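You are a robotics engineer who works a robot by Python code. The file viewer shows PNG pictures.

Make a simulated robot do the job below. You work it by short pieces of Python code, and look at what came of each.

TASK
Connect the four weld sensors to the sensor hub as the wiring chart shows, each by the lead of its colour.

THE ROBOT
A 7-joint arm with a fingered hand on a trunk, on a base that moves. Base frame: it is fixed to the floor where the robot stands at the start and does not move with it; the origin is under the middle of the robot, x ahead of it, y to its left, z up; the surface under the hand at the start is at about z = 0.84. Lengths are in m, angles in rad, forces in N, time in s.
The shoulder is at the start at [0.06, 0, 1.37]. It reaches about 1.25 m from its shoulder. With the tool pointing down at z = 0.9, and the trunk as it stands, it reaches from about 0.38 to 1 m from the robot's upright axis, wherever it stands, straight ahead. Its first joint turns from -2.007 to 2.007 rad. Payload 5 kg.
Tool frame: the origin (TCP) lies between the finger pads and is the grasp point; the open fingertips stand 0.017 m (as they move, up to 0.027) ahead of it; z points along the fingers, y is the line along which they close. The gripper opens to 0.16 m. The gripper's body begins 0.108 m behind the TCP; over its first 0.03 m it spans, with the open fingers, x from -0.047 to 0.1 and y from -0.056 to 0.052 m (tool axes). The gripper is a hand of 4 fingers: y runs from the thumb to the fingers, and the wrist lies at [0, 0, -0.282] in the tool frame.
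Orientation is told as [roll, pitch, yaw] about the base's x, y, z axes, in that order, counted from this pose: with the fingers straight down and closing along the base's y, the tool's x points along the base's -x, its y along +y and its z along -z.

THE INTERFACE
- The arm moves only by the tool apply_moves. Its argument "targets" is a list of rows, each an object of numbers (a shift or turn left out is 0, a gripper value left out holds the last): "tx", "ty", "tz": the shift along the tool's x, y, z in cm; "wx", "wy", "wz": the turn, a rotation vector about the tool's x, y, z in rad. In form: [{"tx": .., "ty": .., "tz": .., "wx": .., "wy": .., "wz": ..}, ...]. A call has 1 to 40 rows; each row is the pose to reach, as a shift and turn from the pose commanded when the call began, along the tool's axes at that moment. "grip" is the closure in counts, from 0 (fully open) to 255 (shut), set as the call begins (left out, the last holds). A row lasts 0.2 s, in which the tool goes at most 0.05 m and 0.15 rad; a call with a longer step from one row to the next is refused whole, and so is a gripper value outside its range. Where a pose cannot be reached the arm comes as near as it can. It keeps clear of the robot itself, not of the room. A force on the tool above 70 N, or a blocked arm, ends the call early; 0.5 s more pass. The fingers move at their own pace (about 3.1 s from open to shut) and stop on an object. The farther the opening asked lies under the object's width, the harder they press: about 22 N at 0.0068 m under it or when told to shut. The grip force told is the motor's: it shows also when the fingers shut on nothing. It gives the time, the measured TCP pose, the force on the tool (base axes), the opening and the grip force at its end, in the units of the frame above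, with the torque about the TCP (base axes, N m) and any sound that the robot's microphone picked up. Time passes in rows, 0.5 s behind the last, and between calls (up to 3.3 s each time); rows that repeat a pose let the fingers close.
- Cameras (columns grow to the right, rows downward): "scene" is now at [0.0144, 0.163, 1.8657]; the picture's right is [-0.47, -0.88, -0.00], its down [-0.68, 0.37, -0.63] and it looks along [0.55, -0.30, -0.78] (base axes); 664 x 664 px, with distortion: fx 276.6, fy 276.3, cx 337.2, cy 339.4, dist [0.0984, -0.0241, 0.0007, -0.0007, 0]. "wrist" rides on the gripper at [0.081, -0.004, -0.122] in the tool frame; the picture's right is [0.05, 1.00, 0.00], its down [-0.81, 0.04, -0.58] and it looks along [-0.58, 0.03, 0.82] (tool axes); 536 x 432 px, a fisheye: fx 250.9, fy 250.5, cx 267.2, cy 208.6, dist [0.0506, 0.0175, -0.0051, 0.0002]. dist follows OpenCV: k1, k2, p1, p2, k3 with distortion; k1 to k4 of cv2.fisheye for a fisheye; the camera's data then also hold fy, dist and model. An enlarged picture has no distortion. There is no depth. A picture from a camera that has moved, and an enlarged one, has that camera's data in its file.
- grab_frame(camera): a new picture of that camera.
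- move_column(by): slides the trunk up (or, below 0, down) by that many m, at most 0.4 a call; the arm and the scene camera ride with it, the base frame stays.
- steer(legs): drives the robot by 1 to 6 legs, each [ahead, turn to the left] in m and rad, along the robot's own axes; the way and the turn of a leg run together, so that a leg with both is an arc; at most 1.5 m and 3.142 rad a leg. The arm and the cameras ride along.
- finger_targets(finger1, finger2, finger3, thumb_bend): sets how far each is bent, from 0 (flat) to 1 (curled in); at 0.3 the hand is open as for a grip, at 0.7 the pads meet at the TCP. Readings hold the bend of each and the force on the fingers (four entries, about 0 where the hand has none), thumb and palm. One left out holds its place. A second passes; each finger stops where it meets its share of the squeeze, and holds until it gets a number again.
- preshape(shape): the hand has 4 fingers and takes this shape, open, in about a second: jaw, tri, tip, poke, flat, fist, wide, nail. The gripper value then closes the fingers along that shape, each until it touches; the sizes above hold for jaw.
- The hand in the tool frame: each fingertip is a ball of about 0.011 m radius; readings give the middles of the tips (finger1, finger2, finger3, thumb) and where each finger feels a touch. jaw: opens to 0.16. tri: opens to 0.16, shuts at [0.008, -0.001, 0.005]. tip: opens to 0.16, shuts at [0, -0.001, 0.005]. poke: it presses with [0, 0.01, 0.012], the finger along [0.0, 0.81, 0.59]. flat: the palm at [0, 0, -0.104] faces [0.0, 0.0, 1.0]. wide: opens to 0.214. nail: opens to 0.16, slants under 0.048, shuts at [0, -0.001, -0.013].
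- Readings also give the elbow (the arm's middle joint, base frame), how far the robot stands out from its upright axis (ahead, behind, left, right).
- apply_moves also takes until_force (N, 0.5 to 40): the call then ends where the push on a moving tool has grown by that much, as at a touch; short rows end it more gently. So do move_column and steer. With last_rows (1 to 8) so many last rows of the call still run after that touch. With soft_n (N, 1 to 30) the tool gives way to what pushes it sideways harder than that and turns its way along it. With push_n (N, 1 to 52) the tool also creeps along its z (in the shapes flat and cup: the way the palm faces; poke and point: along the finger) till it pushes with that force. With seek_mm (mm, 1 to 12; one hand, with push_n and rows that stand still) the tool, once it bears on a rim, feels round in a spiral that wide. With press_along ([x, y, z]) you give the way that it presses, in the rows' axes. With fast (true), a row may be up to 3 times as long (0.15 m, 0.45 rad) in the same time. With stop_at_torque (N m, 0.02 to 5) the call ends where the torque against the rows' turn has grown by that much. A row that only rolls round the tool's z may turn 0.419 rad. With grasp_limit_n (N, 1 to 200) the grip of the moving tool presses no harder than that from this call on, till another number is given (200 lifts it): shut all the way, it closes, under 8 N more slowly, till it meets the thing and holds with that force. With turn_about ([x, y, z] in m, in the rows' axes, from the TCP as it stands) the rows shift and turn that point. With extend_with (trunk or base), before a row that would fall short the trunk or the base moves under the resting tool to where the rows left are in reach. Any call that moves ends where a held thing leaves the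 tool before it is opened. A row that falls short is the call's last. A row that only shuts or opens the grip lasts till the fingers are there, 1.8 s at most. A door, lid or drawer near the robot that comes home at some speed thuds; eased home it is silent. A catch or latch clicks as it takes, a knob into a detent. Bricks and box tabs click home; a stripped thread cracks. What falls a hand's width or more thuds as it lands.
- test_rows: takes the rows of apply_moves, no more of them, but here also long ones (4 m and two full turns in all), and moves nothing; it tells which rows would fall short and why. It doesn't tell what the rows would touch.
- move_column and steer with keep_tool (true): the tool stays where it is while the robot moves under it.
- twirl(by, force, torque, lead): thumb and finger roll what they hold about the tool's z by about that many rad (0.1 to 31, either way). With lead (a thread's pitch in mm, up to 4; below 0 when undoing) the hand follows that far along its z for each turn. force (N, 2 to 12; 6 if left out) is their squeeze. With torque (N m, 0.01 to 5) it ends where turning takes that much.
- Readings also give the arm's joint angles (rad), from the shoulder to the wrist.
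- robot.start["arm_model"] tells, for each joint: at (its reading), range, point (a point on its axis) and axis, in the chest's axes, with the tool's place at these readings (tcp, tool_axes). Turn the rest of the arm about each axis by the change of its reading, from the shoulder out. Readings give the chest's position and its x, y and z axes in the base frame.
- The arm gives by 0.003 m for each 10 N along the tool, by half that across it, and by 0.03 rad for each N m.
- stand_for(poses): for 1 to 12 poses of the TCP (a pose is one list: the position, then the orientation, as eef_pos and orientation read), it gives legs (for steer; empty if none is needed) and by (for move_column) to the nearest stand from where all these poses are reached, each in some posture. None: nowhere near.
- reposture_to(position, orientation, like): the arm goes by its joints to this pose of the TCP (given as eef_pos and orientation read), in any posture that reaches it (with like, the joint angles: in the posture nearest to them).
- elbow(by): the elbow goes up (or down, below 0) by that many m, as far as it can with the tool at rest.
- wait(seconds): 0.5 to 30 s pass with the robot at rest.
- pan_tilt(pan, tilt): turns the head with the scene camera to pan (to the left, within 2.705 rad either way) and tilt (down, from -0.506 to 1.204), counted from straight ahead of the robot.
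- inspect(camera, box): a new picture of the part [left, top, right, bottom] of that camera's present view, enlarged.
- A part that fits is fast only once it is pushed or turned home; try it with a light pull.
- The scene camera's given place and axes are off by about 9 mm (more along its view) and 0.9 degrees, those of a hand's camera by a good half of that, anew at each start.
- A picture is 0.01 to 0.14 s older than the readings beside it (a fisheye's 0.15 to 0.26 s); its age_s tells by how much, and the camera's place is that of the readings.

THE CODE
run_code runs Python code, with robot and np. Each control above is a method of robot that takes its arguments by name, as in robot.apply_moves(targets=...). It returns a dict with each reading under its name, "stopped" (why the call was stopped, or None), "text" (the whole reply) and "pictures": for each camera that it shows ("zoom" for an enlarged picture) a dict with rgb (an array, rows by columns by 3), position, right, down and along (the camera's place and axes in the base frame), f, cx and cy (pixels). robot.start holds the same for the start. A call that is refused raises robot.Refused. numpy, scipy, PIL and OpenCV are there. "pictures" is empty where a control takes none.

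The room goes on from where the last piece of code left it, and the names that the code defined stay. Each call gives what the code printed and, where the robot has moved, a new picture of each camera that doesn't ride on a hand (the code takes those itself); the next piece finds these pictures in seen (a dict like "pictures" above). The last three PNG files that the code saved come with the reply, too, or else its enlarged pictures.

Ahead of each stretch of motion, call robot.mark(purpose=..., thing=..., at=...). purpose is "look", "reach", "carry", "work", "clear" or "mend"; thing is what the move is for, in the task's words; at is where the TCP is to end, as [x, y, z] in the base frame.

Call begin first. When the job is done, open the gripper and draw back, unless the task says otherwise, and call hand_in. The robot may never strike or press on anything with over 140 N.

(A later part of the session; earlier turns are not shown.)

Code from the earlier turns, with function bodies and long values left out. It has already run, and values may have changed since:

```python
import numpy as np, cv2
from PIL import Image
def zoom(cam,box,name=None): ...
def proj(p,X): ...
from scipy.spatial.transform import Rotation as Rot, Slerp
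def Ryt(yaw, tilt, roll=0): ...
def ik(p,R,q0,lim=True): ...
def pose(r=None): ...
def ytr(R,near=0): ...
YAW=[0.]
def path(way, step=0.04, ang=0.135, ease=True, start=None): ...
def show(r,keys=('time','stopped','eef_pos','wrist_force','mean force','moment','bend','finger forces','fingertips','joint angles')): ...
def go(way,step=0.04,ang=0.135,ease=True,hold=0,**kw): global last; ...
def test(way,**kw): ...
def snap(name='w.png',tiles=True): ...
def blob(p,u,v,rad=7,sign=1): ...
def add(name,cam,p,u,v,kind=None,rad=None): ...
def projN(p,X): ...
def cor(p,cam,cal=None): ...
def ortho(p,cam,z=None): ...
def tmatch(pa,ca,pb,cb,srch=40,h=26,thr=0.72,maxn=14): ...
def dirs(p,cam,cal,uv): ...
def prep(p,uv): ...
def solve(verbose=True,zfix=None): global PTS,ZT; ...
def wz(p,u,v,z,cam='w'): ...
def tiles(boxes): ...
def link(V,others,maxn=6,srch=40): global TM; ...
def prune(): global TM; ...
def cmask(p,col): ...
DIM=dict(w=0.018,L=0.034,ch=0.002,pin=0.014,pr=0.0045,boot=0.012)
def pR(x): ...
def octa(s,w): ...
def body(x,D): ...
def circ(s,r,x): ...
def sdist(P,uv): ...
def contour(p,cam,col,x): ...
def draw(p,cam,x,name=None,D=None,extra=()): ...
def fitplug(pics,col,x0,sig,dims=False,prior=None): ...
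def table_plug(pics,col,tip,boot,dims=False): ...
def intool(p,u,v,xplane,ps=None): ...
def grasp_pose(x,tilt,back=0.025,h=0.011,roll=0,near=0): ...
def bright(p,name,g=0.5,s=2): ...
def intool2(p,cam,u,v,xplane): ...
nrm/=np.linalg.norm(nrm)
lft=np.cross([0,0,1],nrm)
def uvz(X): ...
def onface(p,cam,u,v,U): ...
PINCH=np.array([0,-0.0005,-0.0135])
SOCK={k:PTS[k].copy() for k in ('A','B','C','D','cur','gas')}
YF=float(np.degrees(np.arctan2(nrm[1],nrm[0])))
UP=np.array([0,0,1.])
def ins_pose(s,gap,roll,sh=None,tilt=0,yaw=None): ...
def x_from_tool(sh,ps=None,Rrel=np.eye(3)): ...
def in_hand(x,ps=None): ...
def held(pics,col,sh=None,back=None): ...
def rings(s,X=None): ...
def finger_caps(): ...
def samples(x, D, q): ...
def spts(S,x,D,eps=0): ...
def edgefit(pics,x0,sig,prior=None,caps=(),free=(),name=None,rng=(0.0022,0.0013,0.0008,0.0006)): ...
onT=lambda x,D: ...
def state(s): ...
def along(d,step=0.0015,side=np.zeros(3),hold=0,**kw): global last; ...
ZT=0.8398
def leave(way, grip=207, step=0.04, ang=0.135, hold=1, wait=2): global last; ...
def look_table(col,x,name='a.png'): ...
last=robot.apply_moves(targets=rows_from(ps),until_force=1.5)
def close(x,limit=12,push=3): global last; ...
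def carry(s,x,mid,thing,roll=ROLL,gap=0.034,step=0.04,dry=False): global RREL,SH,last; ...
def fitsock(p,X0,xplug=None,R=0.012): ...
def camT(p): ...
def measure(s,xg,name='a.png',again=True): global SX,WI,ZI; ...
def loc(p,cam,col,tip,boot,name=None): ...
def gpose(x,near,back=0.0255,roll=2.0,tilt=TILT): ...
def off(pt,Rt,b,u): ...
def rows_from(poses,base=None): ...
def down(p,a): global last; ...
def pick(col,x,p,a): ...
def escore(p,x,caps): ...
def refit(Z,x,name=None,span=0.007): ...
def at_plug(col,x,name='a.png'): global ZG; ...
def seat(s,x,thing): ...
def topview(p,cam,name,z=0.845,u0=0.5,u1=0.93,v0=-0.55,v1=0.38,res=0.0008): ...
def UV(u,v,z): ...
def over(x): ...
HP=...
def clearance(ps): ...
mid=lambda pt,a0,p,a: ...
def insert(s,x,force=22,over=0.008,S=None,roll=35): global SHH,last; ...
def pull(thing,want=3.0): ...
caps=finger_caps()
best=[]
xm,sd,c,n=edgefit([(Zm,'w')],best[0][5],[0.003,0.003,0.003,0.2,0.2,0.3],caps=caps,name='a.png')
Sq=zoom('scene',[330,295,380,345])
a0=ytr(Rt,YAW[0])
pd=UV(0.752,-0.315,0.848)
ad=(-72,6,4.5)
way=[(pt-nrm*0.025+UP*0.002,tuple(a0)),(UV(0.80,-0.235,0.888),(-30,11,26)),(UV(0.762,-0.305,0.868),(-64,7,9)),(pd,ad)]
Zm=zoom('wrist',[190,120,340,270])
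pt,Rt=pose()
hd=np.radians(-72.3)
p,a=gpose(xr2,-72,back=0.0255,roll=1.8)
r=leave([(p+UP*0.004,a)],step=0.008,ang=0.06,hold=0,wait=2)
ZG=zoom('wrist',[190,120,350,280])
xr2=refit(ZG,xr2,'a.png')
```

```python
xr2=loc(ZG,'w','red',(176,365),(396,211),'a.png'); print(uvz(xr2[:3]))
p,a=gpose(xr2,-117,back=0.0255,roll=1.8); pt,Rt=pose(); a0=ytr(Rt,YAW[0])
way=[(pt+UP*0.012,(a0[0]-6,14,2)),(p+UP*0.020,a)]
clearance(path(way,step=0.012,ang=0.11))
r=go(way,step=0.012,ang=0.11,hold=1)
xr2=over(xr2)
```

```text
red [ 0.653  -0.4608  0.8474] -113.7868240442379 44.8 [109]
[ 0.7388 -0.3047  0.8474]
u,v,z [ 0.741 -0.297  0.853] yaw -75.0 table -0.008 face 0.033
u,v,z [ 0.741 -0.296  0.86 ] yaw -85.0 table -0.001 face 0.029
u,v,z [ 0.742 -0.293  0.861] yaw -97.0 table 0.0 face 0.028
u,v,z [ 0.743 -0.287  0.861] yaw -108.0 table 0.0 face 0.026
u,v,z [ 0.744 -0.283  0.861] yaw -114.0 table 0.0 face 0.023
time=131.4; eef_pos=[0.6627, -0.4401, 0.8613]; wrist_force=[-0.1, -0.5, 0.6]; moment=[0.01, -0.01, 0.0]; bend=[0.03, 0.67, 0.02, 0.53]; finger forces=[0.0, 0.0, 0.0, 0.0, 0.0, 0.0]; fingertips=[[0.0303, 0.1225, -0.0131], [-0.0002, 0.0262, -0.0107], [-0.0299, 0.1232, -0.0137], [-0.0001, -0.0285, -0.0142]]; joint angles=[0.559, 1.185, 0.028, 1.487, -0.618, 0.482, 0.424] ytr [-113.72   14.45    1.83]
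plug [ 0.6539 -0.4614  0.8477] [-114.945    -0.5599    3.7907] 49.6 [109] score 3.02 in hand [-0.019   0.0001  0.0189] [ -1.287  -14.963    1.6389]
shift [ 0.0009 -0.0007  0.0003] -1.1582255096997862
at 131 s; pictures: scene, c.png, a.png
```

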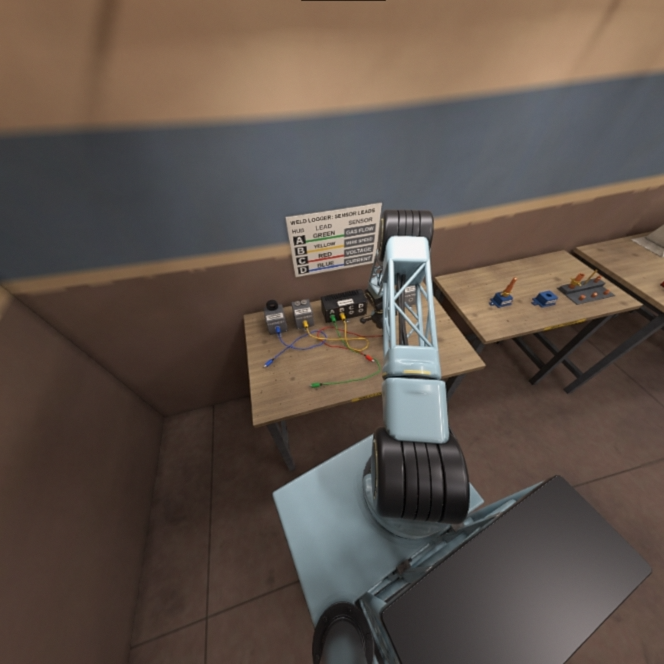

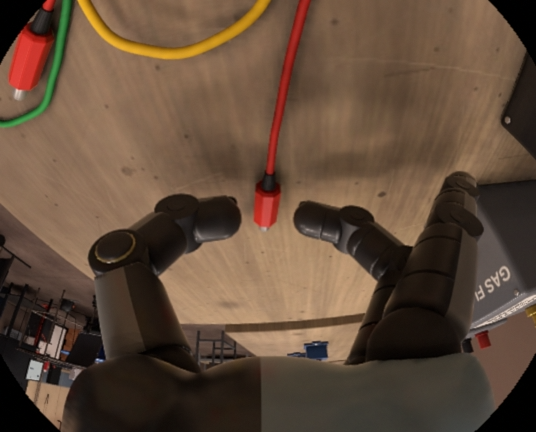

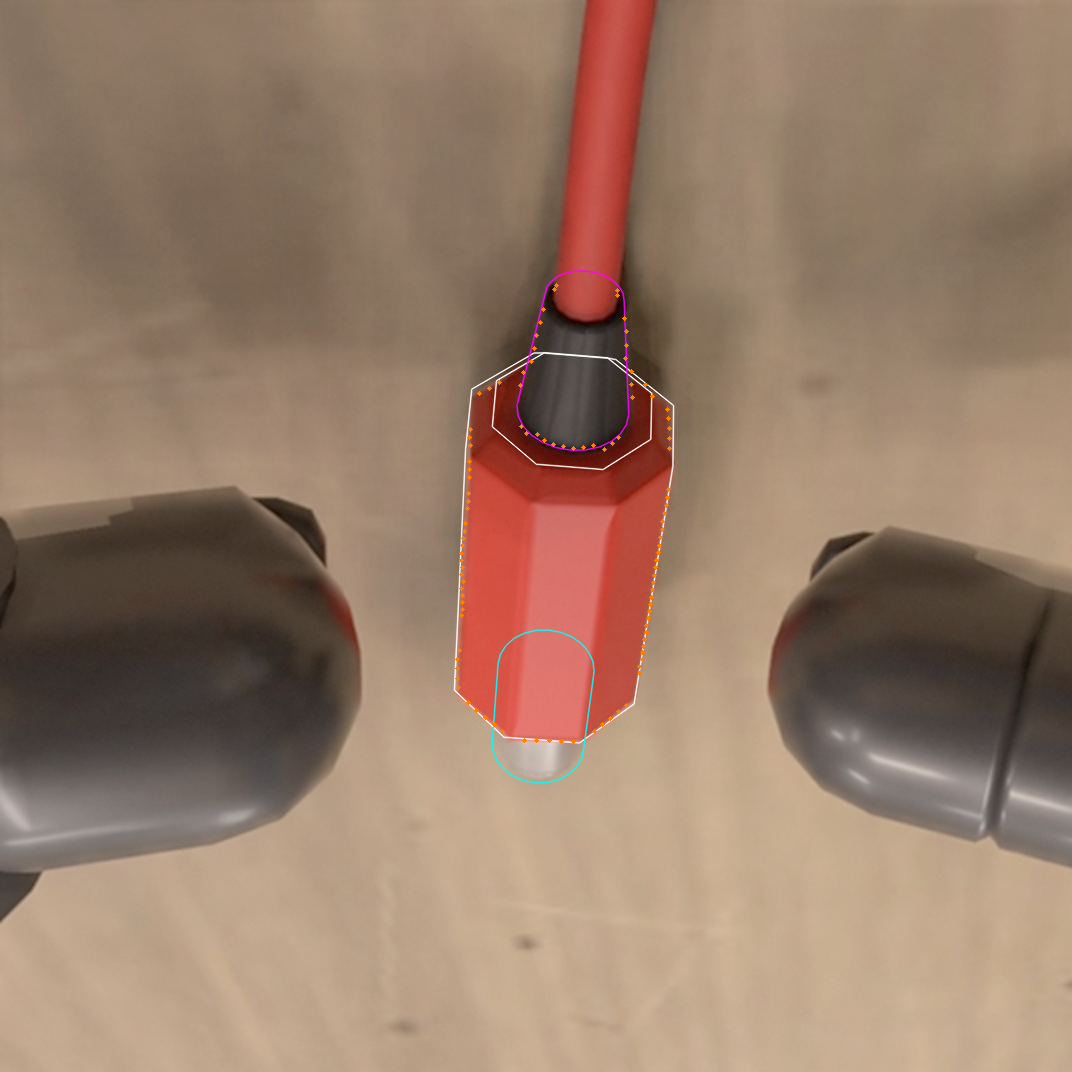

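```python
p,a=gpose(xr2,-115,back=0.0255,roll=1.8)
xr2=pick('red',xr2,p,a)
if last['grip_width']<0.016 and last['finger_force']>5:
    mid=lambda pt,a0,p,a:[(UV(0.765,-0.262,0.895),(-66,14,19)),(UV(0.812,-0.195,0.905),(-27,14,30))]
    pt,Rt=pose(); a0=ytr(Rt,YAW[0]); p,a=ins_pose('C',0.034,35,in_hand(xr2)[0],tilt=14)
    clearance(path([(pt+UP*0.016,tuple(a0))]+mid(pt,a0,p,a)+[(p-nrm*0.02+UP*0.006,(a[0],a[1],a[2]-2)),(p,a)]))
    carry('C',xr2,mid,'red plug to hub socket C',roll=35)
    xh=measure('C',xr2)
```

```text
time=133.6; stopped=stopped in row 8: the force on the tool changed by as much as was asked; the commanded pose now lies on the row's line, as far along as the tool got; eef_pos=[0.6654, -0.4429, 0.8405]; wrist_force=[-0.5, 0.7, 0.7]; moment=[0.05, 0.01, -0.04]; bend=[0.01, 0.67, 0.02, 0.53]; finger forces=[0.1, 0.0, 0.0, 0.0, 0.7, 0.0]; fingertips=[[0.0304, 0.1249, -0.015], [-0.0002, 0.0262, -0.0107], [-0.0299, 0.1232, -0.0137], [0.0002, -0.0268, -0.0135]]; joint angles=[0.562, 1.223, 0.03, 1.452, -0.606, 0.48, 0.426] ytr [-114.8    14.04    1.67]
[None, None, None, [0.0086, -0.0183, -0.0015]]
plug [ 0.6532 -0.4627  0.8473] [-114.778     0.1079   -3.4114] 45.3 [113] score 3.15 in hand [-0.024  -0.0025 -0.0011] [  0.0308 -13.9365  -5.0714]
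time=135.1; eef_pos=[0.6646, -0.4408, 0.8434]; wrist_force=[1.7, 0.3, 5.0]; mean force=[0.17, 0.15, 1.32]; moment=[-0.17, -0.61, -0.02]; bend=[0.07, 0.73, 0.11, 0.57]; finger forces=[5.2, 8.8, 0.1, 0.0, 8.6, 0.0]; fingertips=[[0.0296, 0.1161, -0.0079], [-0.0006, 0.0137, -0.013], [-0.0298, 0.1118, -0.0039], [-0.0001, -0.0195, -0.0148]]; joint angles=[0.562, 1.216, 0.024, 1.464, -0.609, 0.461, 0.433] ytr [-114.96   13.88    2.45]
[[0.0326, 0.1163, 0.0], [0.0005, 0.006, -0.0134], None, [-0.0002, -0.0093, -0.0131]] 0.0126 11.8
plug [ 0.6533 -0.465   0.848 ] [-115.1178   -0.0902    1.659 ] 21.6 [55] score 2.77 in hand [-0.027   0.0002  0.0019] [ -0.1653 -13.9619  -0.8282]
u,v,z [ 0.746 -0.283  0.864] yaw -115.0 table 0.005 face 0.022
u,v,z [ 0.75  -0.278  0.883] yaw -101.0 table 0.031 face 0.024
u,v,z [ 0.755 -0.273  0.889] yaw -87.0 table 0.045 face 0.02
u,v,z [ 0.761 -0.266  0.893] yaw -73.0 table 0.049 face 0.023
u,v,z [ 0.771 -0.255  0.898] yaw -59.0 table 0.05 face 0.04
u,v,z [ 0.788 -0.233  0.902] yaw -45.0 table 0.051 face 0.036
u,v,z [ 0.808 -0.203  0.905] yaw -31.0 table 0.05 face 0.033
u,v,z [ 0.818 -0.166  0.896] yaw -16.0 table 0.039 face 0.043
u,v,z [ 0.846 -0.155  0.881] yaw -13.0 table 0.021 face 0.018
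18 every row is in reach
fingertips at the last pose, as now bent (base frame): [[0.781, -0.24, 0.945], [0.788, -0.334, 0.896], [0.837, -0.262, 0.951], [0.781, -0.362, 0.878]]
time=139.3; eef_pos=[0.7911, -0.3404, 0.8772]; wrist_force=[-0.8, -0.7, 0.3]; moment=[-0.04, 0.0, 0.02]; bend=[0.18, 0.73, 0.24, 0.57]; finger forces=[0.1, 18.7, 0.1, 0.0, 18.4, 0.0]; fingertips=[[0.0297, 0.1033, 0.0016], [0.0003, 0.0131, -0.0123], [-0.0287, 0.0976, 0.0041], [-0.0003, -0.0189, -0.0143]]; joint angles=[1.218, 1.73, 1.203, 1.21, -0.908, 0.876, -1.62] ytr [-12.9   13.15  35.2 ]
time=140.2; eef_pos=[0.7911, -0.3405, 0.8773]; wrist_force=[1.0, 0.1, -0.4]; mean force=[0.01, -0.53, -0.3]; moment=[0.0, 0.02, 0.0]; bend=[0.18, 0.73, 0.06, 0.57]; finger forces=[0.0, 18.7, 0.1, 0.0, 18.2, 0.0]; fingertips=[[0.0297, 0.1033, 0.0016], [0.0003, 0.0131, -0.0123], [-0.0296, 0.1181, -0.0082], [-0.0003, -0.0189, -0.0143]]; joint angles=[1.22, 1.73, 1.201, 1.213, -0.909, 0.873, -1.616] ytr [-13.01  13.15  35.2 ]
[None, [-0.0005, 0.0062, -0.0123], None, [0.0007, -0.0099, -0.0111]]
socket [-0.0008  0.001   0.0006] n 64 rms 0.47
moved in hand [0.0003 0.0001 0.0003] [ 0.0944 -0.2518  2.689 ] cost 22.3 [55]
angles [-12.8187  -0.7738  37.0439] tip-socket [-0.0216 -0.0044 -0.0045]
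at 140 s; pictures: scene, b.png, a.png
```

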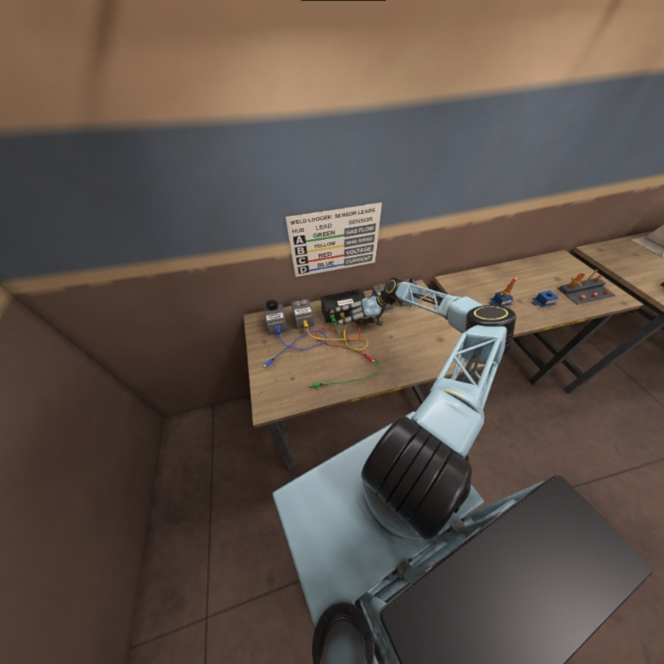

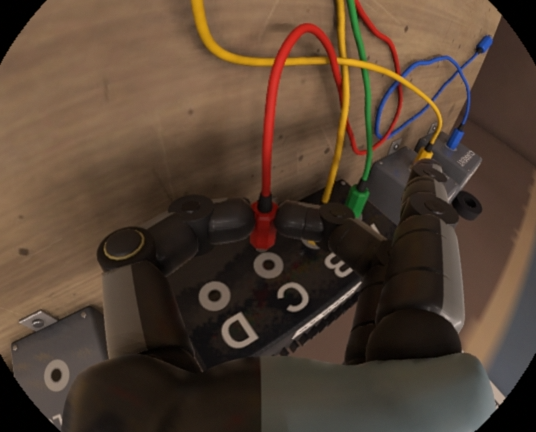

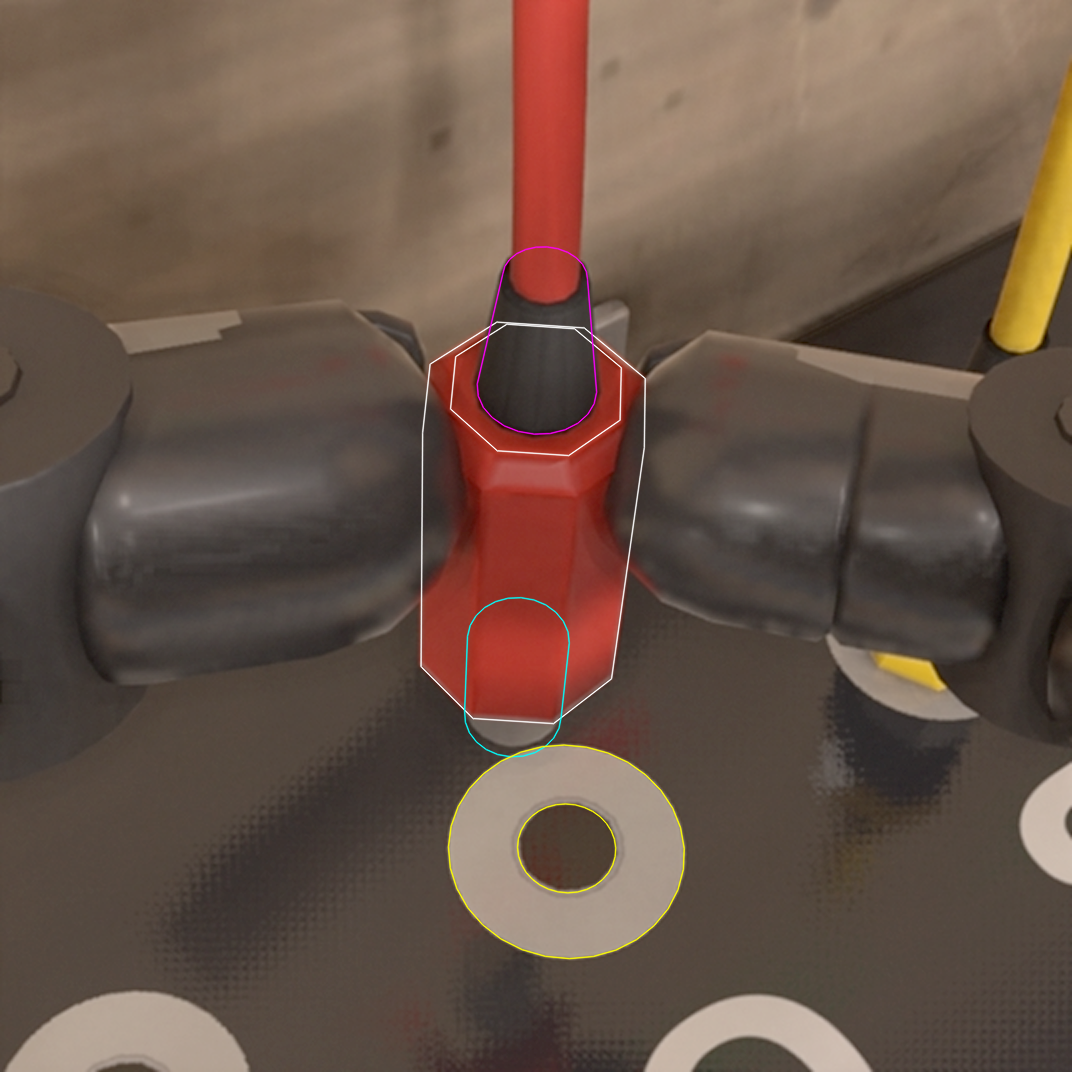

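```python
def line_up(s,x,gap=0.018,roll=None):
    global last,SHH
    pt,Rt=pose(); ax=pR(x)[:,0]; rv=np.cross(ax,nrm)
    if roll: rv=rv+nrm*np.radians(roll-ytr(Rt)[2])
    Rn=Rot.from_rotvec(rv).as_matrix()@Rt; sh=Rt.T@(x[:3]-pt); at=lambda g:SX-nrm*g-Rn@sh
    g0=(SX-x[:3])@nrm; ps=[]
    for f,t in ((0.45,0.25),(0.85,0.55),(1,0.8),(1,0.95),(1,1)):
        ps.append((at(g0+(gap-g0)*t)+(1-f)*(pt-at(g0)),Rot.from_rotvec(rv*f).as_matrix()@Rt))
    robot.mark(purpose='work',thing='push the plug into socket '+s,at=[float(v) for v in at(0)])
    last=robot.apply_moves(targets=rows_from(ps),until_force=4); show(last); SHH=sh
line_up('C',xh); xh=measure('C',xr2)
```

```text
time=141.7; eef_pos=[0.8082, -0.3392, 0.8807]; wrist_force=[0.0, 0.0, 0.6]; moment=[-0.02, 0.02, 0.0]; bend=[0.18, 0.73, 0.07, 0.57]; finger forces=[0.0, 18.9, 0.1, 0.0, 18.1, 0.0]; fingertips=[[0.0297, 0.1033, 0.0016], [0.0003, 0.0131, -0.0123], [-0.0305, 0.1168, -0.0077], [-0.0003, -0.0189, -0.0143]]; joint angles=[1.189, 1.742, 1.23, 1.164, -0.92, 0.892, -1.618] ytr [-12.8   13.68  34.97]
socket [ 0.0021  0.0022 -0.0018] n 51 rms 0.36
moved in hand [0.0005 0.0001 0.0005] [ 0.4819 -0.7122  2.2972] cost 19.0 [53]
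angles [-12.5028  -1.0114  36.4299] tip-socket [-0.005  -0.0001 -0.0002]
at 142 s; pictures: scene, b.png, a.png
```

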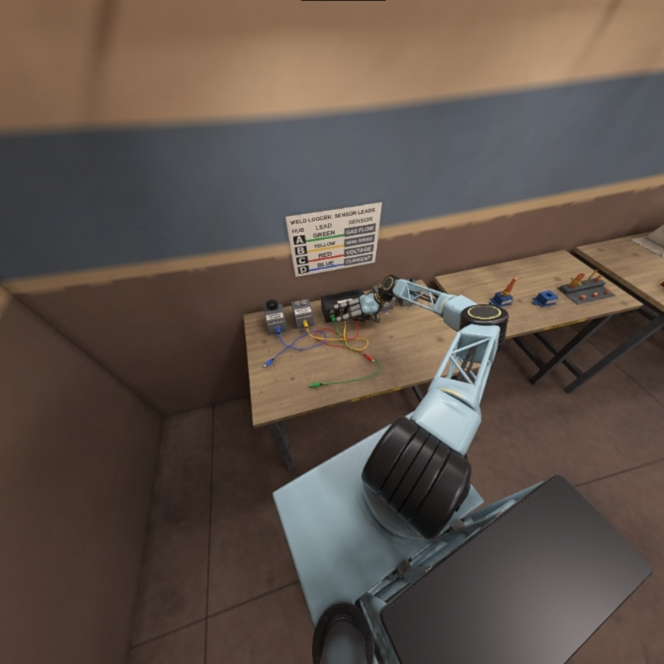

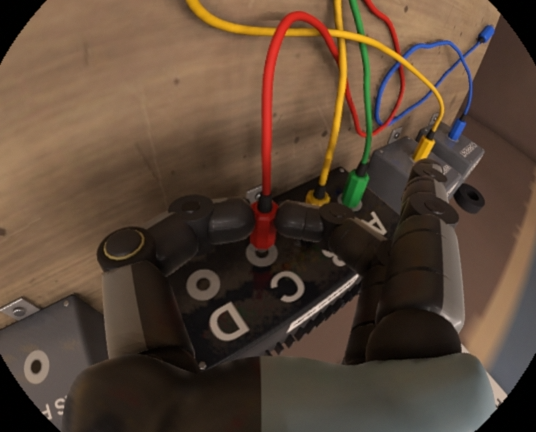

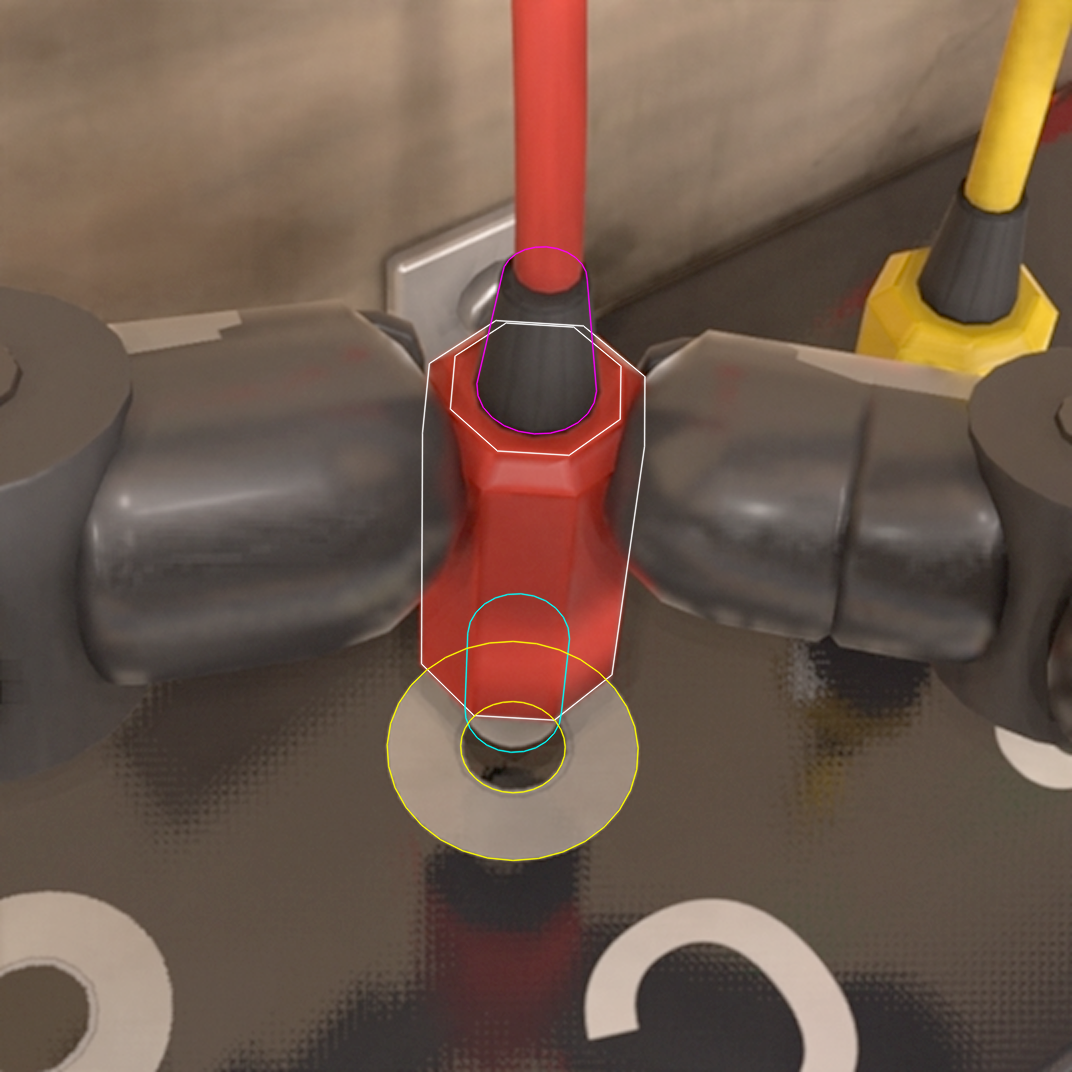

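```python
def enter(s,x,thing):
    global last,SHH
    pt,Rt=pose(); tip=x[:3]+pR(x)[:,0]*DIM['pin']; e=SX-tip; d0=e@nrm; side=e-nrm*d0
    if np.linalg.norm(side)>0.0025: print('too far off',uvz(side)); return
    D=d0+0.0095; n=int(np.ceil(D/0.0022)); ps=[(pt+nrm*D*i/n+side*min(1,i/2+0.25),Rt) for i in range(1,n+1)]
    last=robot.apply_moves(targets=rows_from(ps),until_force=4.5); show(last); went=(pose()[0]-pt)@nrm-d0; print('pin in by',round(went,4),'F',uvz(np.array(last['wrist_force'])).round(1))
    if went<0.005:
        Za=zoom('wrist',[200,160,330,290]); bright(Za,'a.png',0.6,1.5); print('NOT IN'); return
    g=0.014-(went if last['stopped'] else 0.0095); pt,Rt=pose()
    ds=[g*0.5,g+0.001,g+0.005,g+0.008,g+0.008,g+0.003]
    last=robot.apply_moves(targets=rows_from([(pt+nrm*d,Rt) for d in ds]),until_force=22); show(last)
    heard=[l for l in last['text'].split('\n') if 'heard' in l]; print(heard,last.get('touch'),'moved',round((pose()[0]-pt)@nrm,4),'of',round(g,4),'F',uvz(np.array(last['wrist_force'])).round(1))
    Za=zoom('wrist',[200,160,330,290]); bright(Za,'a.png',0.6,1.2)
    if heard and 'snap' in heard[0]:
        pull(thing,3.0); Za=zoom('wrist',[200,160,330,290]); bright(Za,'b.png',0.6,1.2)
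enter('C',xh,'red plug')
SO=zoom('scene',[255,290,415,420]); topview(SO,'s','c.png')
```

```text
time=143.8; stopped=stopped in row 7: the force on the tool changed by as much as was asked; the commanded pose now lies on the row's line, as far along as the tool got; eef_pos=[0.819, -0.3411, 0.8811]; wrist_force=[1.9, 0.5, 0.3]; moment=[0.01, -0.02, 0.01]; bend=[0.18, 0.73, 0.07, 0.57]; finger forces=[0.0, 18.8, 0.0, 0.0, 17.4, 0.0]; fingertips=[[0.0297, 0.1033, 0.0016], [0.0003, 0.0131, -0.0123], [-0.0305, 0.1168, -0.0077], [0.0003, -0.0193, -0.0153]]; joint angles=[1.162, 1.745, 1.236, 1.121, -0.908, 0.904, -1.634] ytr [-12.8   13.68  34.97]
pin in by 0.006 F [1.7 0.9 0.3]
time=145.3; eef_pos=[0.8288, -0.3433, 0.881]; wrist_force=[-4.4, 0.3, -1.0]; moment=[-0.01, -0.08, 0.01]; bend=[0.18, 0.73, 0.07, 0.57]; finger forces=[0.0, 19.8, 0.0, 0.0, 18.6, 0.0]; fingertips=[[0.0297, 0.1033, 0.0016], [0.0003, 0.0131, -0.0123], [-0.0305, 0.1168, -0.0077], [0.0003, -0.0193, -0.0153]]; joint angles=[1.141, 1.749, 1.241, 1.084, -0.895, 0.916, -1.649] ytr [-12.62  13.96  35.  ]
['heard: snap'] [None, [-0.001, 0.0058, -0.0104], None, [0.0001, -0.0097, -0.0097]] moved 0.01 of 0.008 F [-4.4 -0.7 -1. ]
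time=146.0; eef_pos=[0.8284, -0.3431, 0.8813]; wrist_force=[1.2, -1.1, -1.1]; moment=[-0.01, -0.02, 0.0]; bend=[0.18, 0.73, 0.07, 0.57]; finger forces=[0.0, 18.6, 0.1, 0.0, 17.7, 0.0]; fingertips=[[0.0297, 0.1033, 0.0016], [0.0003, 0.0131, -0.0123], [-0.0305, 0.1168, -0.0077], [0.0003, -0.0193, -0.0153]]; joint angles=[1.143, 1.747, 1.239, 1.089, -0.895, 0.915, -1.648] ytr [-12.62  13.96  35.  ]
pull F(u,v,z) [ 1.4 -0.8 -1.1]
at 146 s; pictures: scene, a.png, b.png, c.png
```

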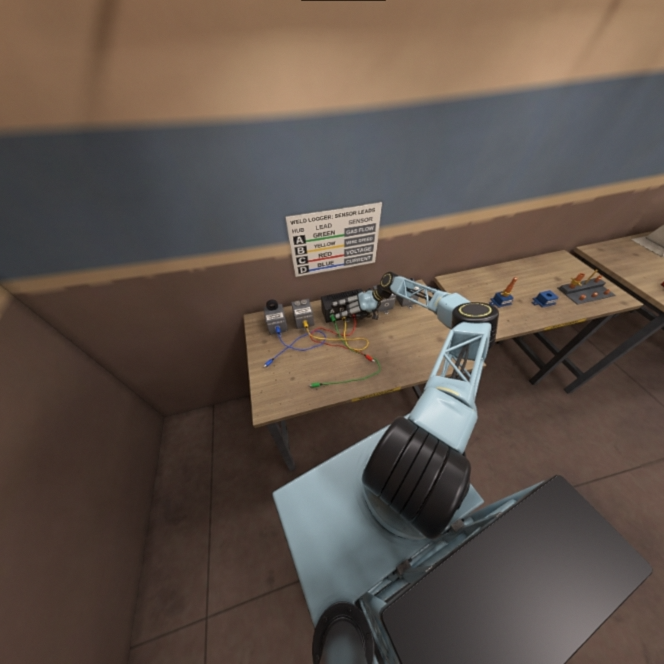

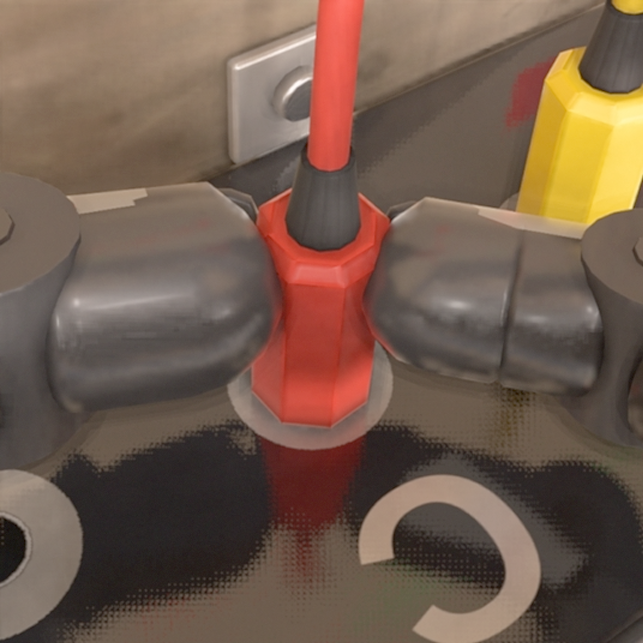

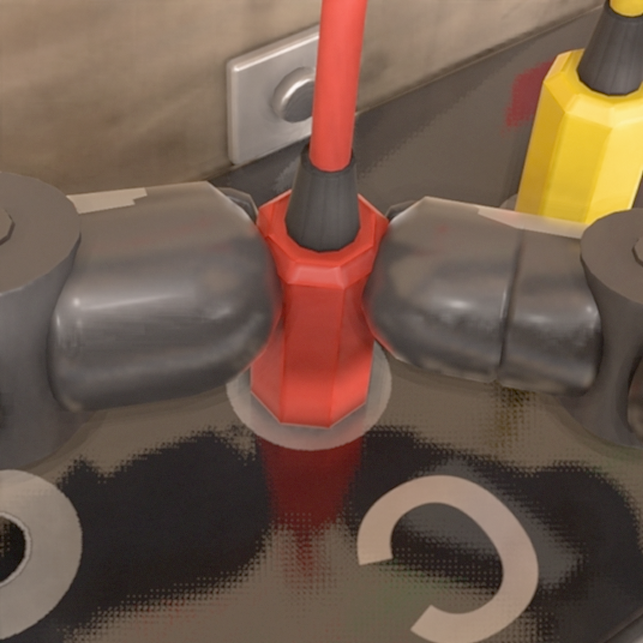

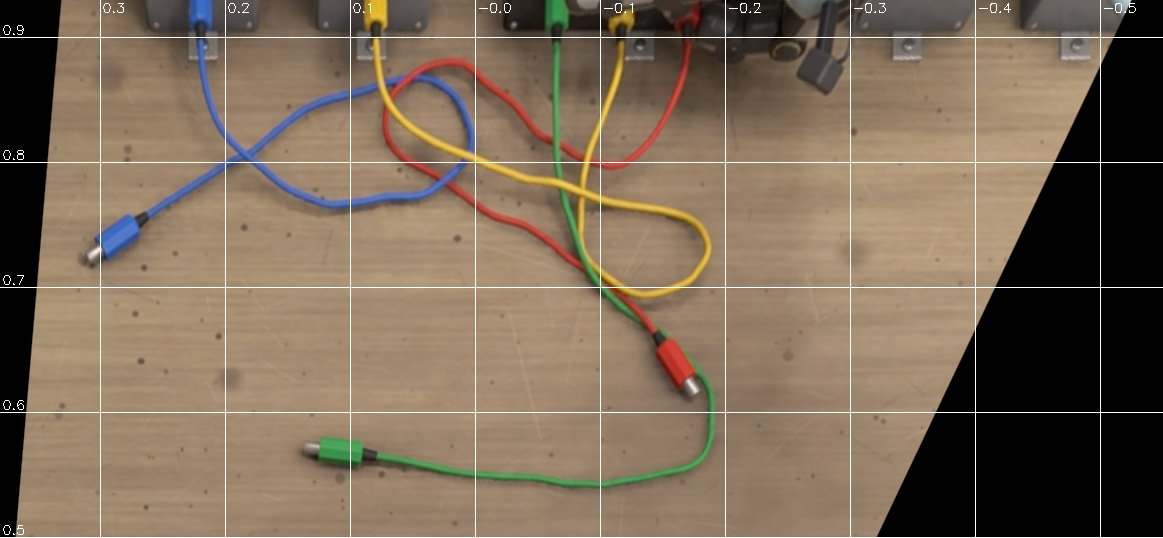

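```python
print(SOCK)
print(pose(), YAW)
SO=zoom('scene',[255,290,415,420],'so.png')
topview(SO,'s','a.png')
```

```text
zoom (cam, box, name=None)
ray (p, u, v)
onz (p, u, v, z)
tri (*obs)
proj (p, X)
least_squares (fun, x0, jac='2-point', bounds=(-inf, inf), method='trf', ftol=1e-08, xtol=1e-08, gtol=1e-08, x_scale=None, loss='linear', f_scale=1.0, diff_step=None, tr_solver=None, tr_options=None, jac_sparsity=None, max_nfev=None, verbose=0, args=(), kwargs=None, callback=None, workers=None)
Rtool (rpy)
rpy_of (R)
Ryt (yaw, tilt, roll=0)
fk (q, full=False)
ik (p, R, q0, lim=True)
track (p0, a0, p1, a1, q, n=12, lim=True)
pose (r=None)
rows_from (poses, base=None)
ytr (R, near=0)
path (way, step=0.04, ang=0.135, ease=True, start=None)
show (r, keys=('time', 'stopped', 'eef_pos', 'wrist_force', 'mean force', 'moment', 'bend', 'finger forces', 'fingertips', 'joint angles'))
go (way, step=0.04, ang=0.135, ease=True, hold=0, **kw)
test (way, **kw)
snap (name='w.png', tiles=True)
ring (p, u, v, rad=45, dbg=False)
blob (p, u, v, rad=7, sign=1)
add (name, cam, p, u, v, kind=None, rad=None)
projN (p, X)
cor (p, cam, cal=None)
ortho (p, cam, z=None)
tmatch (pa, ca, pb, cb, srch=40, h=26, thr=0.72, maxn=14)
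dirs (p, cam, cal, uv)
prep (p, uv)
solve (verbose=True, zfix=None)
wz (p, u, v, z, cam='w')
tiles (boxes)
link (V, others, maxn=6, srch=40)
prune ()
cmask (p, col)
pR (x)
octa (s, w)
body (x, D)
circ (s, r, x)
sdist (P, uv)
contour (p, cam, col, x)
draw (p, cam, x, name=None, D=None, extra=())
fitplug (pics, col, x0, sig, dims=False, prior=None)
table_plug (pics, col, tip, boot, dims=False)
intool (p, u, v, xplane, ps=None)
grasp_pose (x, tilt, back=0.025, h=0.011, roll=0, near=0)
bright (p, name, g=0.5, s=2)
intool2 (p, cam, u, v, xplane)
uvz (X)
onface (p, cam, u, v, U)
ins_pose (s, gap, roll, sh=None, tilt=0, yaw=None)
x_from_tool (sh, ps=None, Rrel=array([[1., 0., 0.],
       [0., 1., 0.],
       [0., 0., 1.]]))
in_hand (x, ps=None)
held (pics, col, sh=None, back=None)
rings (s, X=None)
map_coordinates (input, coordinates, output=None, order=3, mode='constant', cval=0.0, prefilter=True)
finger_caps ()
samples (x, D, q)
spts (S, x, D, eps=0)
edgefit (pics, x0, sig, prior=None, caps=(), free=(), name=None, rng=(0.0022, 0.0013, 0.0008, 0.0006))
onT (x, D)
insert (s, x, force=22, over=0.008, S=None, roll=35)
state (s)
along (d, step=0.0015, side=array([0., 0., 0.]), hold=0, **kw)
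gpose (x, near, back=0.0255, roll=2.0, tilt=14)
look_table (col, x, name='a.png')
down (p, a)
at_plug (col, x, name='a.png')
close (x, limit=12, push=3)
carry (s, x, mid, thing, roll=35, gap=0.034, step=0.04, dry=False)
measure (s, xg, name='a.png', again=True)
fitsock (p, X0, xplug=None, R=0.012)
camT (p)
pull (thing, want=3.0)
loc (p, cam, col, tip, boot, name=None)
off (pt, Rt, b, u)
pick (col, x, p, a)
escore (p, x, caps)
refit (Z, x, name=None, span=0.007)
seat (s, x, thing)
topview (p, cam, name, z=0.845, u0=0.5, u1=0.93, v0=-0.55, v1=0.38, res=0.0008)
UV (u, v, z)
over (x)
mid (pt, a0, p, a)
clearance (ps)
line_up (s, x, gap=0.018, roll=None)
enter (s, x, thing)
{'A': array([ 0.8716, -0.2566,  0.8851]), 'B': array([ 0.8607, -0.3053,  0.885 ]), 'C': array([ 0.8496, -0.354 ,  0.885 ]), 'D': array([ 0.8385, -0.4028,  0.885 ]), 'cur': array([0.9326, 0.0116, 0.8852]), 'gas': array([ 0.8071, -0.5392,  0.8855]), 'wire': array([ 0.9021, -0.1197,  0.8858]), 'volt': array([ 0.7776, -0.6711,  0.8851])}
(array([ 0.8284, -0.3431,  0.8813]), array([[-0.9167,  0.179 ,  0.3571],
       [ 0.3472,  0.7994,  0.4904],
       [-0.1977,  0.5736, -0.795 ]])) [np.float64(-12.897684494244988)]
at 146 s; pictures: so.png, a.png
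```

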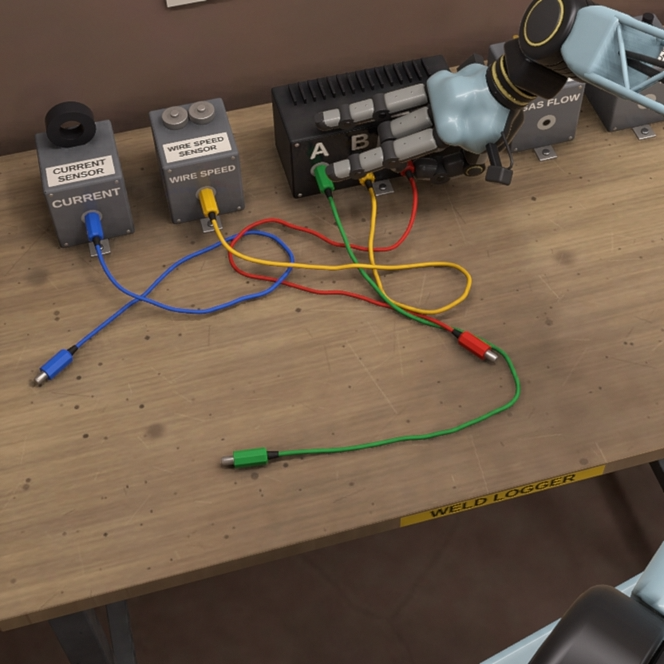

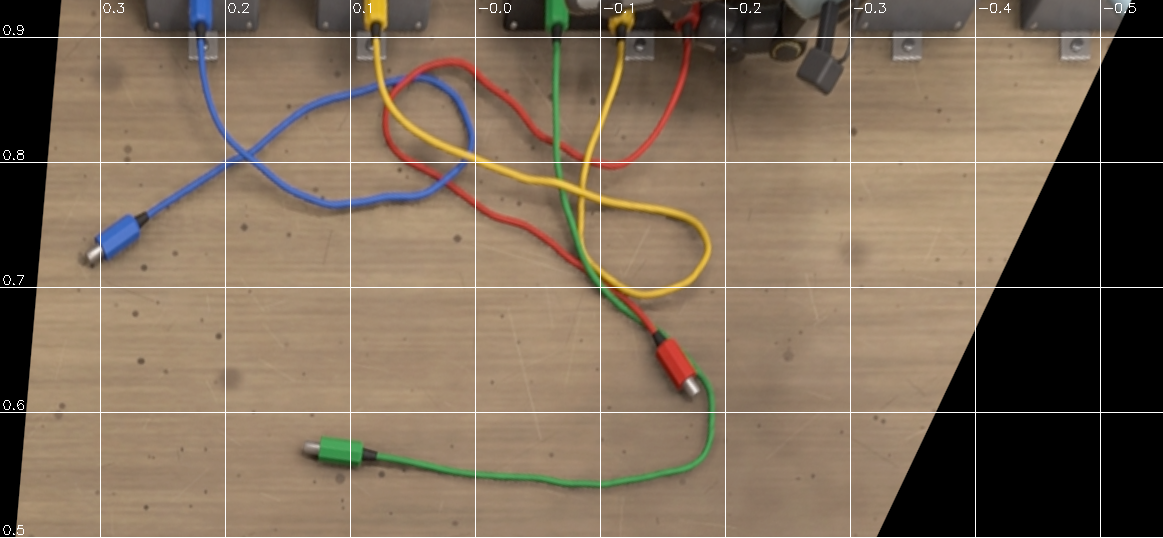

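```python
Z1=zoom('scene',[272,330,342,385],'z1.png')
Z2=zoom('scene',[300,335,335,370],'z2.png')
```

```text
at 146 s; pictures: z1.png, z2.png
```

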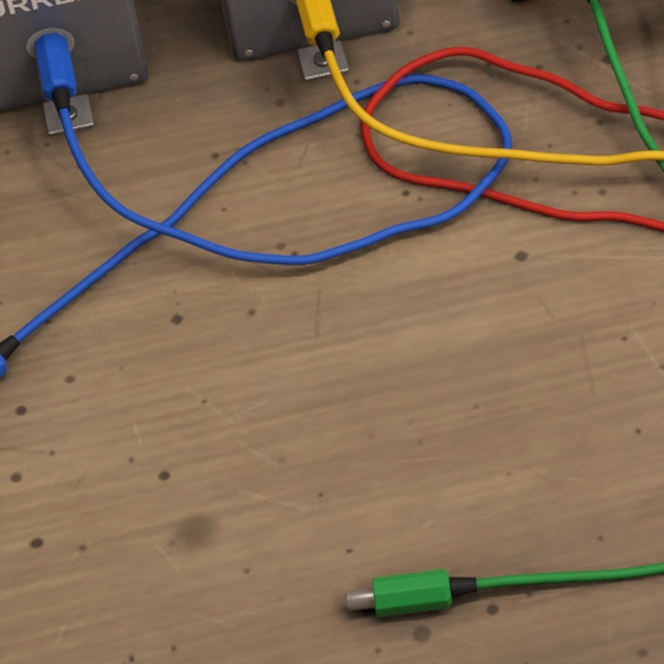

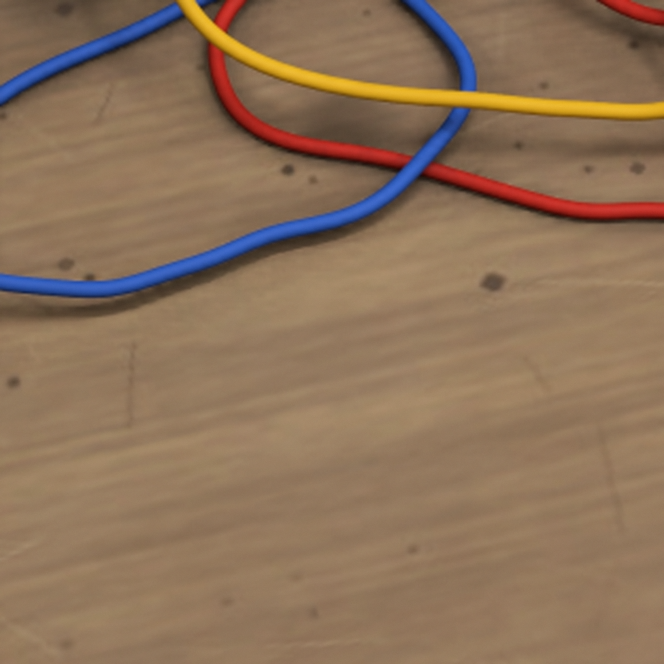

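```python
print(HP.round(3))
c=proj(cor(SO,'s'),SOCK['cur']-nrm*0.017); print(c)
g=robot.grab_frame(camera='scene')['pictures']['scene']
c=proj(cor(g,'s'),SOCK['cur']-nrm*0.017); print(c)
ZB=zoom('scene',[c[0]-15,c[1]-15,c[0]+15,c[1]+15],'z1.png')
print(last['text'])
```

```text
[[ 0.03   0.095  0.005]
 [-0.03   0.095  0.005]
 [ 0.03   0.124 -0.014]
 [-0.03   0.124 -0.014]
 [ 0.    -0.047 -0.024]
 [ 0.    -0.076 -0.062]]
[ 93.4414 227.3988]
[277.7918 329.7419]
time: 146.0
eef_pos: [0.8284, -0.3431, 0.8813]
orientation: [0.625, -0.199, -0.362]
wrist_force: [1.2, -1.1, -1.1]
moment: [-0.01, -0.02, 0.0]
grip_width: 0.1117
finger_force: 17.9
shape: fingers
bend: [0.18, 0.73, 0.07, 0.57]
finger forces: [0.0, 18.6, 0.1, 0.0, 17.7, 0.0]
fingertips: [[0.0297, 0.1033, 0.0016], [0.0003, 0.0131, -0.0123], [-0.0305, 0.1168, -0.0077], [0.0003, -0.0193, -0.0153]]
touch: [-, [-0.0014, 0.0055, -0.0099], -, [0.0002, -0.0107, -0.0102]]
joint angles: [1.143, 1.747, 1.239, 1.089, -0.895, 0.915, -1.648]
elbow: [0.298, -0.4275, 1.2723]
joints allow a turn about the tool's z of: [5.411, -1.396]
trunk travel left (down, up): [-0.731, 0.259]
robot x, y, heading: [0.0026, -0.0008, 0.0]
stands out: [0.889, 0.31, 0.35, 0.547]
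chest position: [0.0006, -0.0011, 1.3762]
chest axes: [[1.0, 0.0001, -0.0003], [-0.0001, 1.0, 0.0004], [0.0003, -0.0004, 1.0]]
head pan, tilt: [-0.494, 0.89]
at 146 s; pictures: z1.png
```

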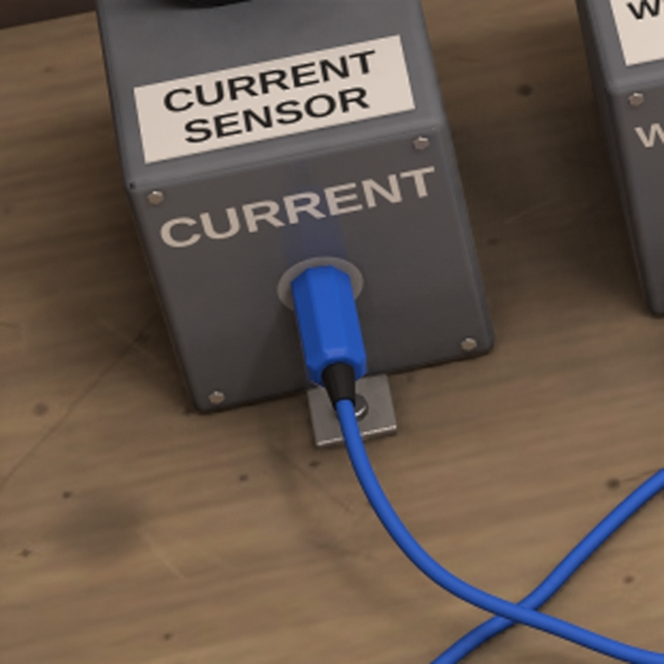

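```python
for r0 in (-20,-10,0,10,20):
    x0=np.r_[SOCK['cur'],np.radians(YF),0,np.radians(r0)]
    x,sd,c,n=edgefit([(ZB,'s')],x0,[0.003,0.003,0.001,0.02,0.02,0.5],rng=(0.0022,0.0013,0.0008))
    print(r0,uvz(x[:3])-uvz(SOCK['cur']),np.degrees(x[3:]).round(1),np.degrees(sd[5]).round(1),round(c,1),n)
ZB2=zoom('scene',[c0:=277.8-6,329.7-6,277.8+6,329.7+6],None)
im=ZB['rgb'][240:420,240:420].astype(float)
b=im[...,2]; b=np.clip((b-100)/(b.max()-100),0,1)*255
Image.fromarray(cv2.resize(b.astype(np.uint8),None,fx=4,fy=4,interpolation=cv2.INTER_CUBIC)).save('a.png')
q=cor(ZB,'s'); cam=q['position']-SOCK['cur']; print(uvz(cam), np.degrees(np.arctan2(cam@lft,cam[2])))
print(PINCH)
```

```text
-20 [-0.0007 -0.0005 -0.0001] [-12.6   0.2 -41. ] 1.4 7.8 [114]
-10 [-0.0007 -0.0006 -0.0001] [-12.8   0.3   1.7] 1.3 7.6 [113]
0 [-0.0007 -0.0006 -0.0001] [-12.8   0.3   1.8] 1.3 7.4 [113]
10 [-0.0007 -0.0005 -0.0001] [-12.6   0.2   3.9] 1.3 7.1 [114]
20 [-0.0007 -0.0005 -0.0001] [-12.7   0.3   4. ] 1.4 7.4 [115]
[-0.9421 -0.0543  1.0027] -3.1005760360101973
[ 0.     -0.0005 -0.0135]
at 146 s; pictures: a.png
```

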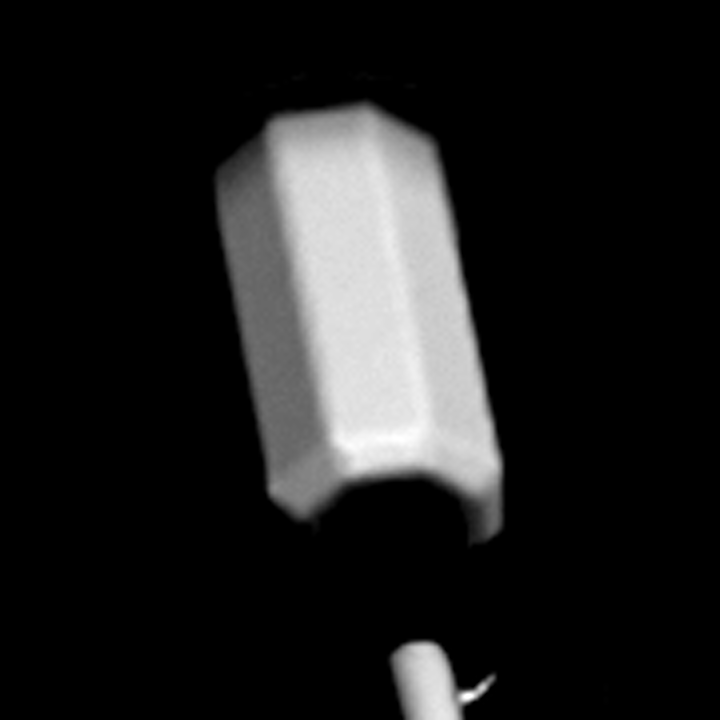

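```python
xb=np.r_[SOCK['cur'],np.radians(YF),0,np.radians(3)]
shb=np.array([-0.0225,-0.002,-0.0034])
p,a=ins_pose('cur',0,5.5,shb,tilt=14); Rb=Ryt(*a); print(uvz(p),a)
pt,Rt=pose(); print(uvz(pt))
way=[(off(pt,Rt,0.008,0.02),(YF,14,34)),(off(pt,Rt,0.045,0.055),(YF,14,28)),(UV(0.815,0.0,0.955),(YF,14,17)),(UV(0.828,0.15,0.955),(YF,14,8)),(off(p,Rb,0.012,0.045),a),(off(p,Rb,0.001,0.018),a),(p,a)]
test(way); clearance(path(way))
```

```text
[0.8859 0.2207 0.8767] (-12.796502762842932, 14, 5.5)
[ 0.8838 -0.1511  0.8813]
16 every row is in reach
fingertips at the last pose, as now bent (base frame): [[0.907, 0.126, 0.879], [0.912, 0.032, 0.891], [0.963, 0.125, 0.905], [0.903, 0.0, 0.891]]
u,v,z [ 0.873 -0.161  0.896] yaw -13.0 table 0.037 face -0.008
u,v,z [ 0.825 -0.171  0.934] yaw -13.0 table 0.082 face 0.076
u,v,z [ 0.819 -0.096  0.948] yaw -13.0 table 0.101 face 0.082
u,v,z [ 0.815 -0.021  0.955] yaw -13.0 table 0.11 face -
u,v,z [0.816 0.055 0.955] yaw -13.0 table 0.113 face -
u,v,z [0.824 0.131 0.955] yaw -13.0 table 0.106 face -
u,v,z [0.847 0.2   0.938] yaw -13.0 table 0.084 face 0.018
u,v,z [0.882 0.219 0.889] yaw -13.0 table 0.035 face -0.018
at 146 s; pictures: scene
```

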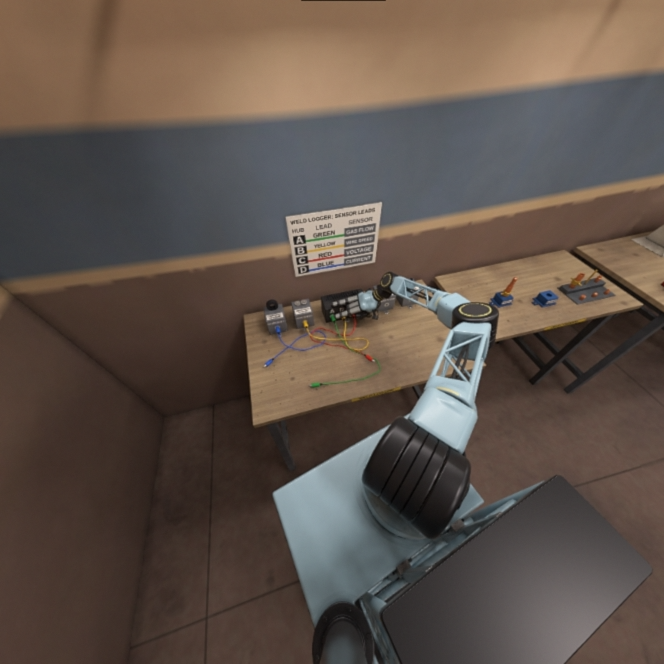

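```python
robot.mark(purpose='mend',thing='blue lead: reach its plug in the current sensor, to move it to D and free it from the red lead',at=[float(v) for v in p])
leave(way,hold=1)
W=snap('b.png'); ZG=zoom('wrist',[200,130,340,270])
x,sd,c,n=edgefit([(ZG,'w')],xb,[0.002,0.002,0.002,0.02,0.02,0.1],caps=finger_caps(),name='a.png',rng=(0.0014,0.001,0.0007,0.0006))
print(uvz(x[:3])-uvz(SOCK['cur']),np.degrees(x[3:]),c,n,in_hand(x))
```

```text
19 rows
time=151.2; eef_pos=[0.9106, 0.0201, 0.877]; wrist_force=[-0.3, -0.9, -0.7]; moment=[-0.03, 0.01, -0.01]; bend=[0.02, 0.68, 0.01, 0.53]; finger forces=[0.1, 0.1, 0.0, 0.2, 0.0, 0.0]; fingertips=[[0.0301, 0.1226, -0.0123], [0.0004, 0.0262, -0.0117], [-0.0298, 0.1249, -0.0157], [-0.0004, -0.0274, -0.0142]]; joint angles=[0.45, 1.417, 0.813, 1.321, -1.36, 0.679, -0.525] ytr [-13.03  13.99   5.67]
[ 0.0006  0.0019 -0.0018] [-12.497    0.8665   6.6532] 21.00191085622229 [115] (array([-0.0248, -0.0008, -0.0005]), array([  0.6303, -13.1821,   1.1334]))
at 151 s; pictures: scene, b.png, a.png
```

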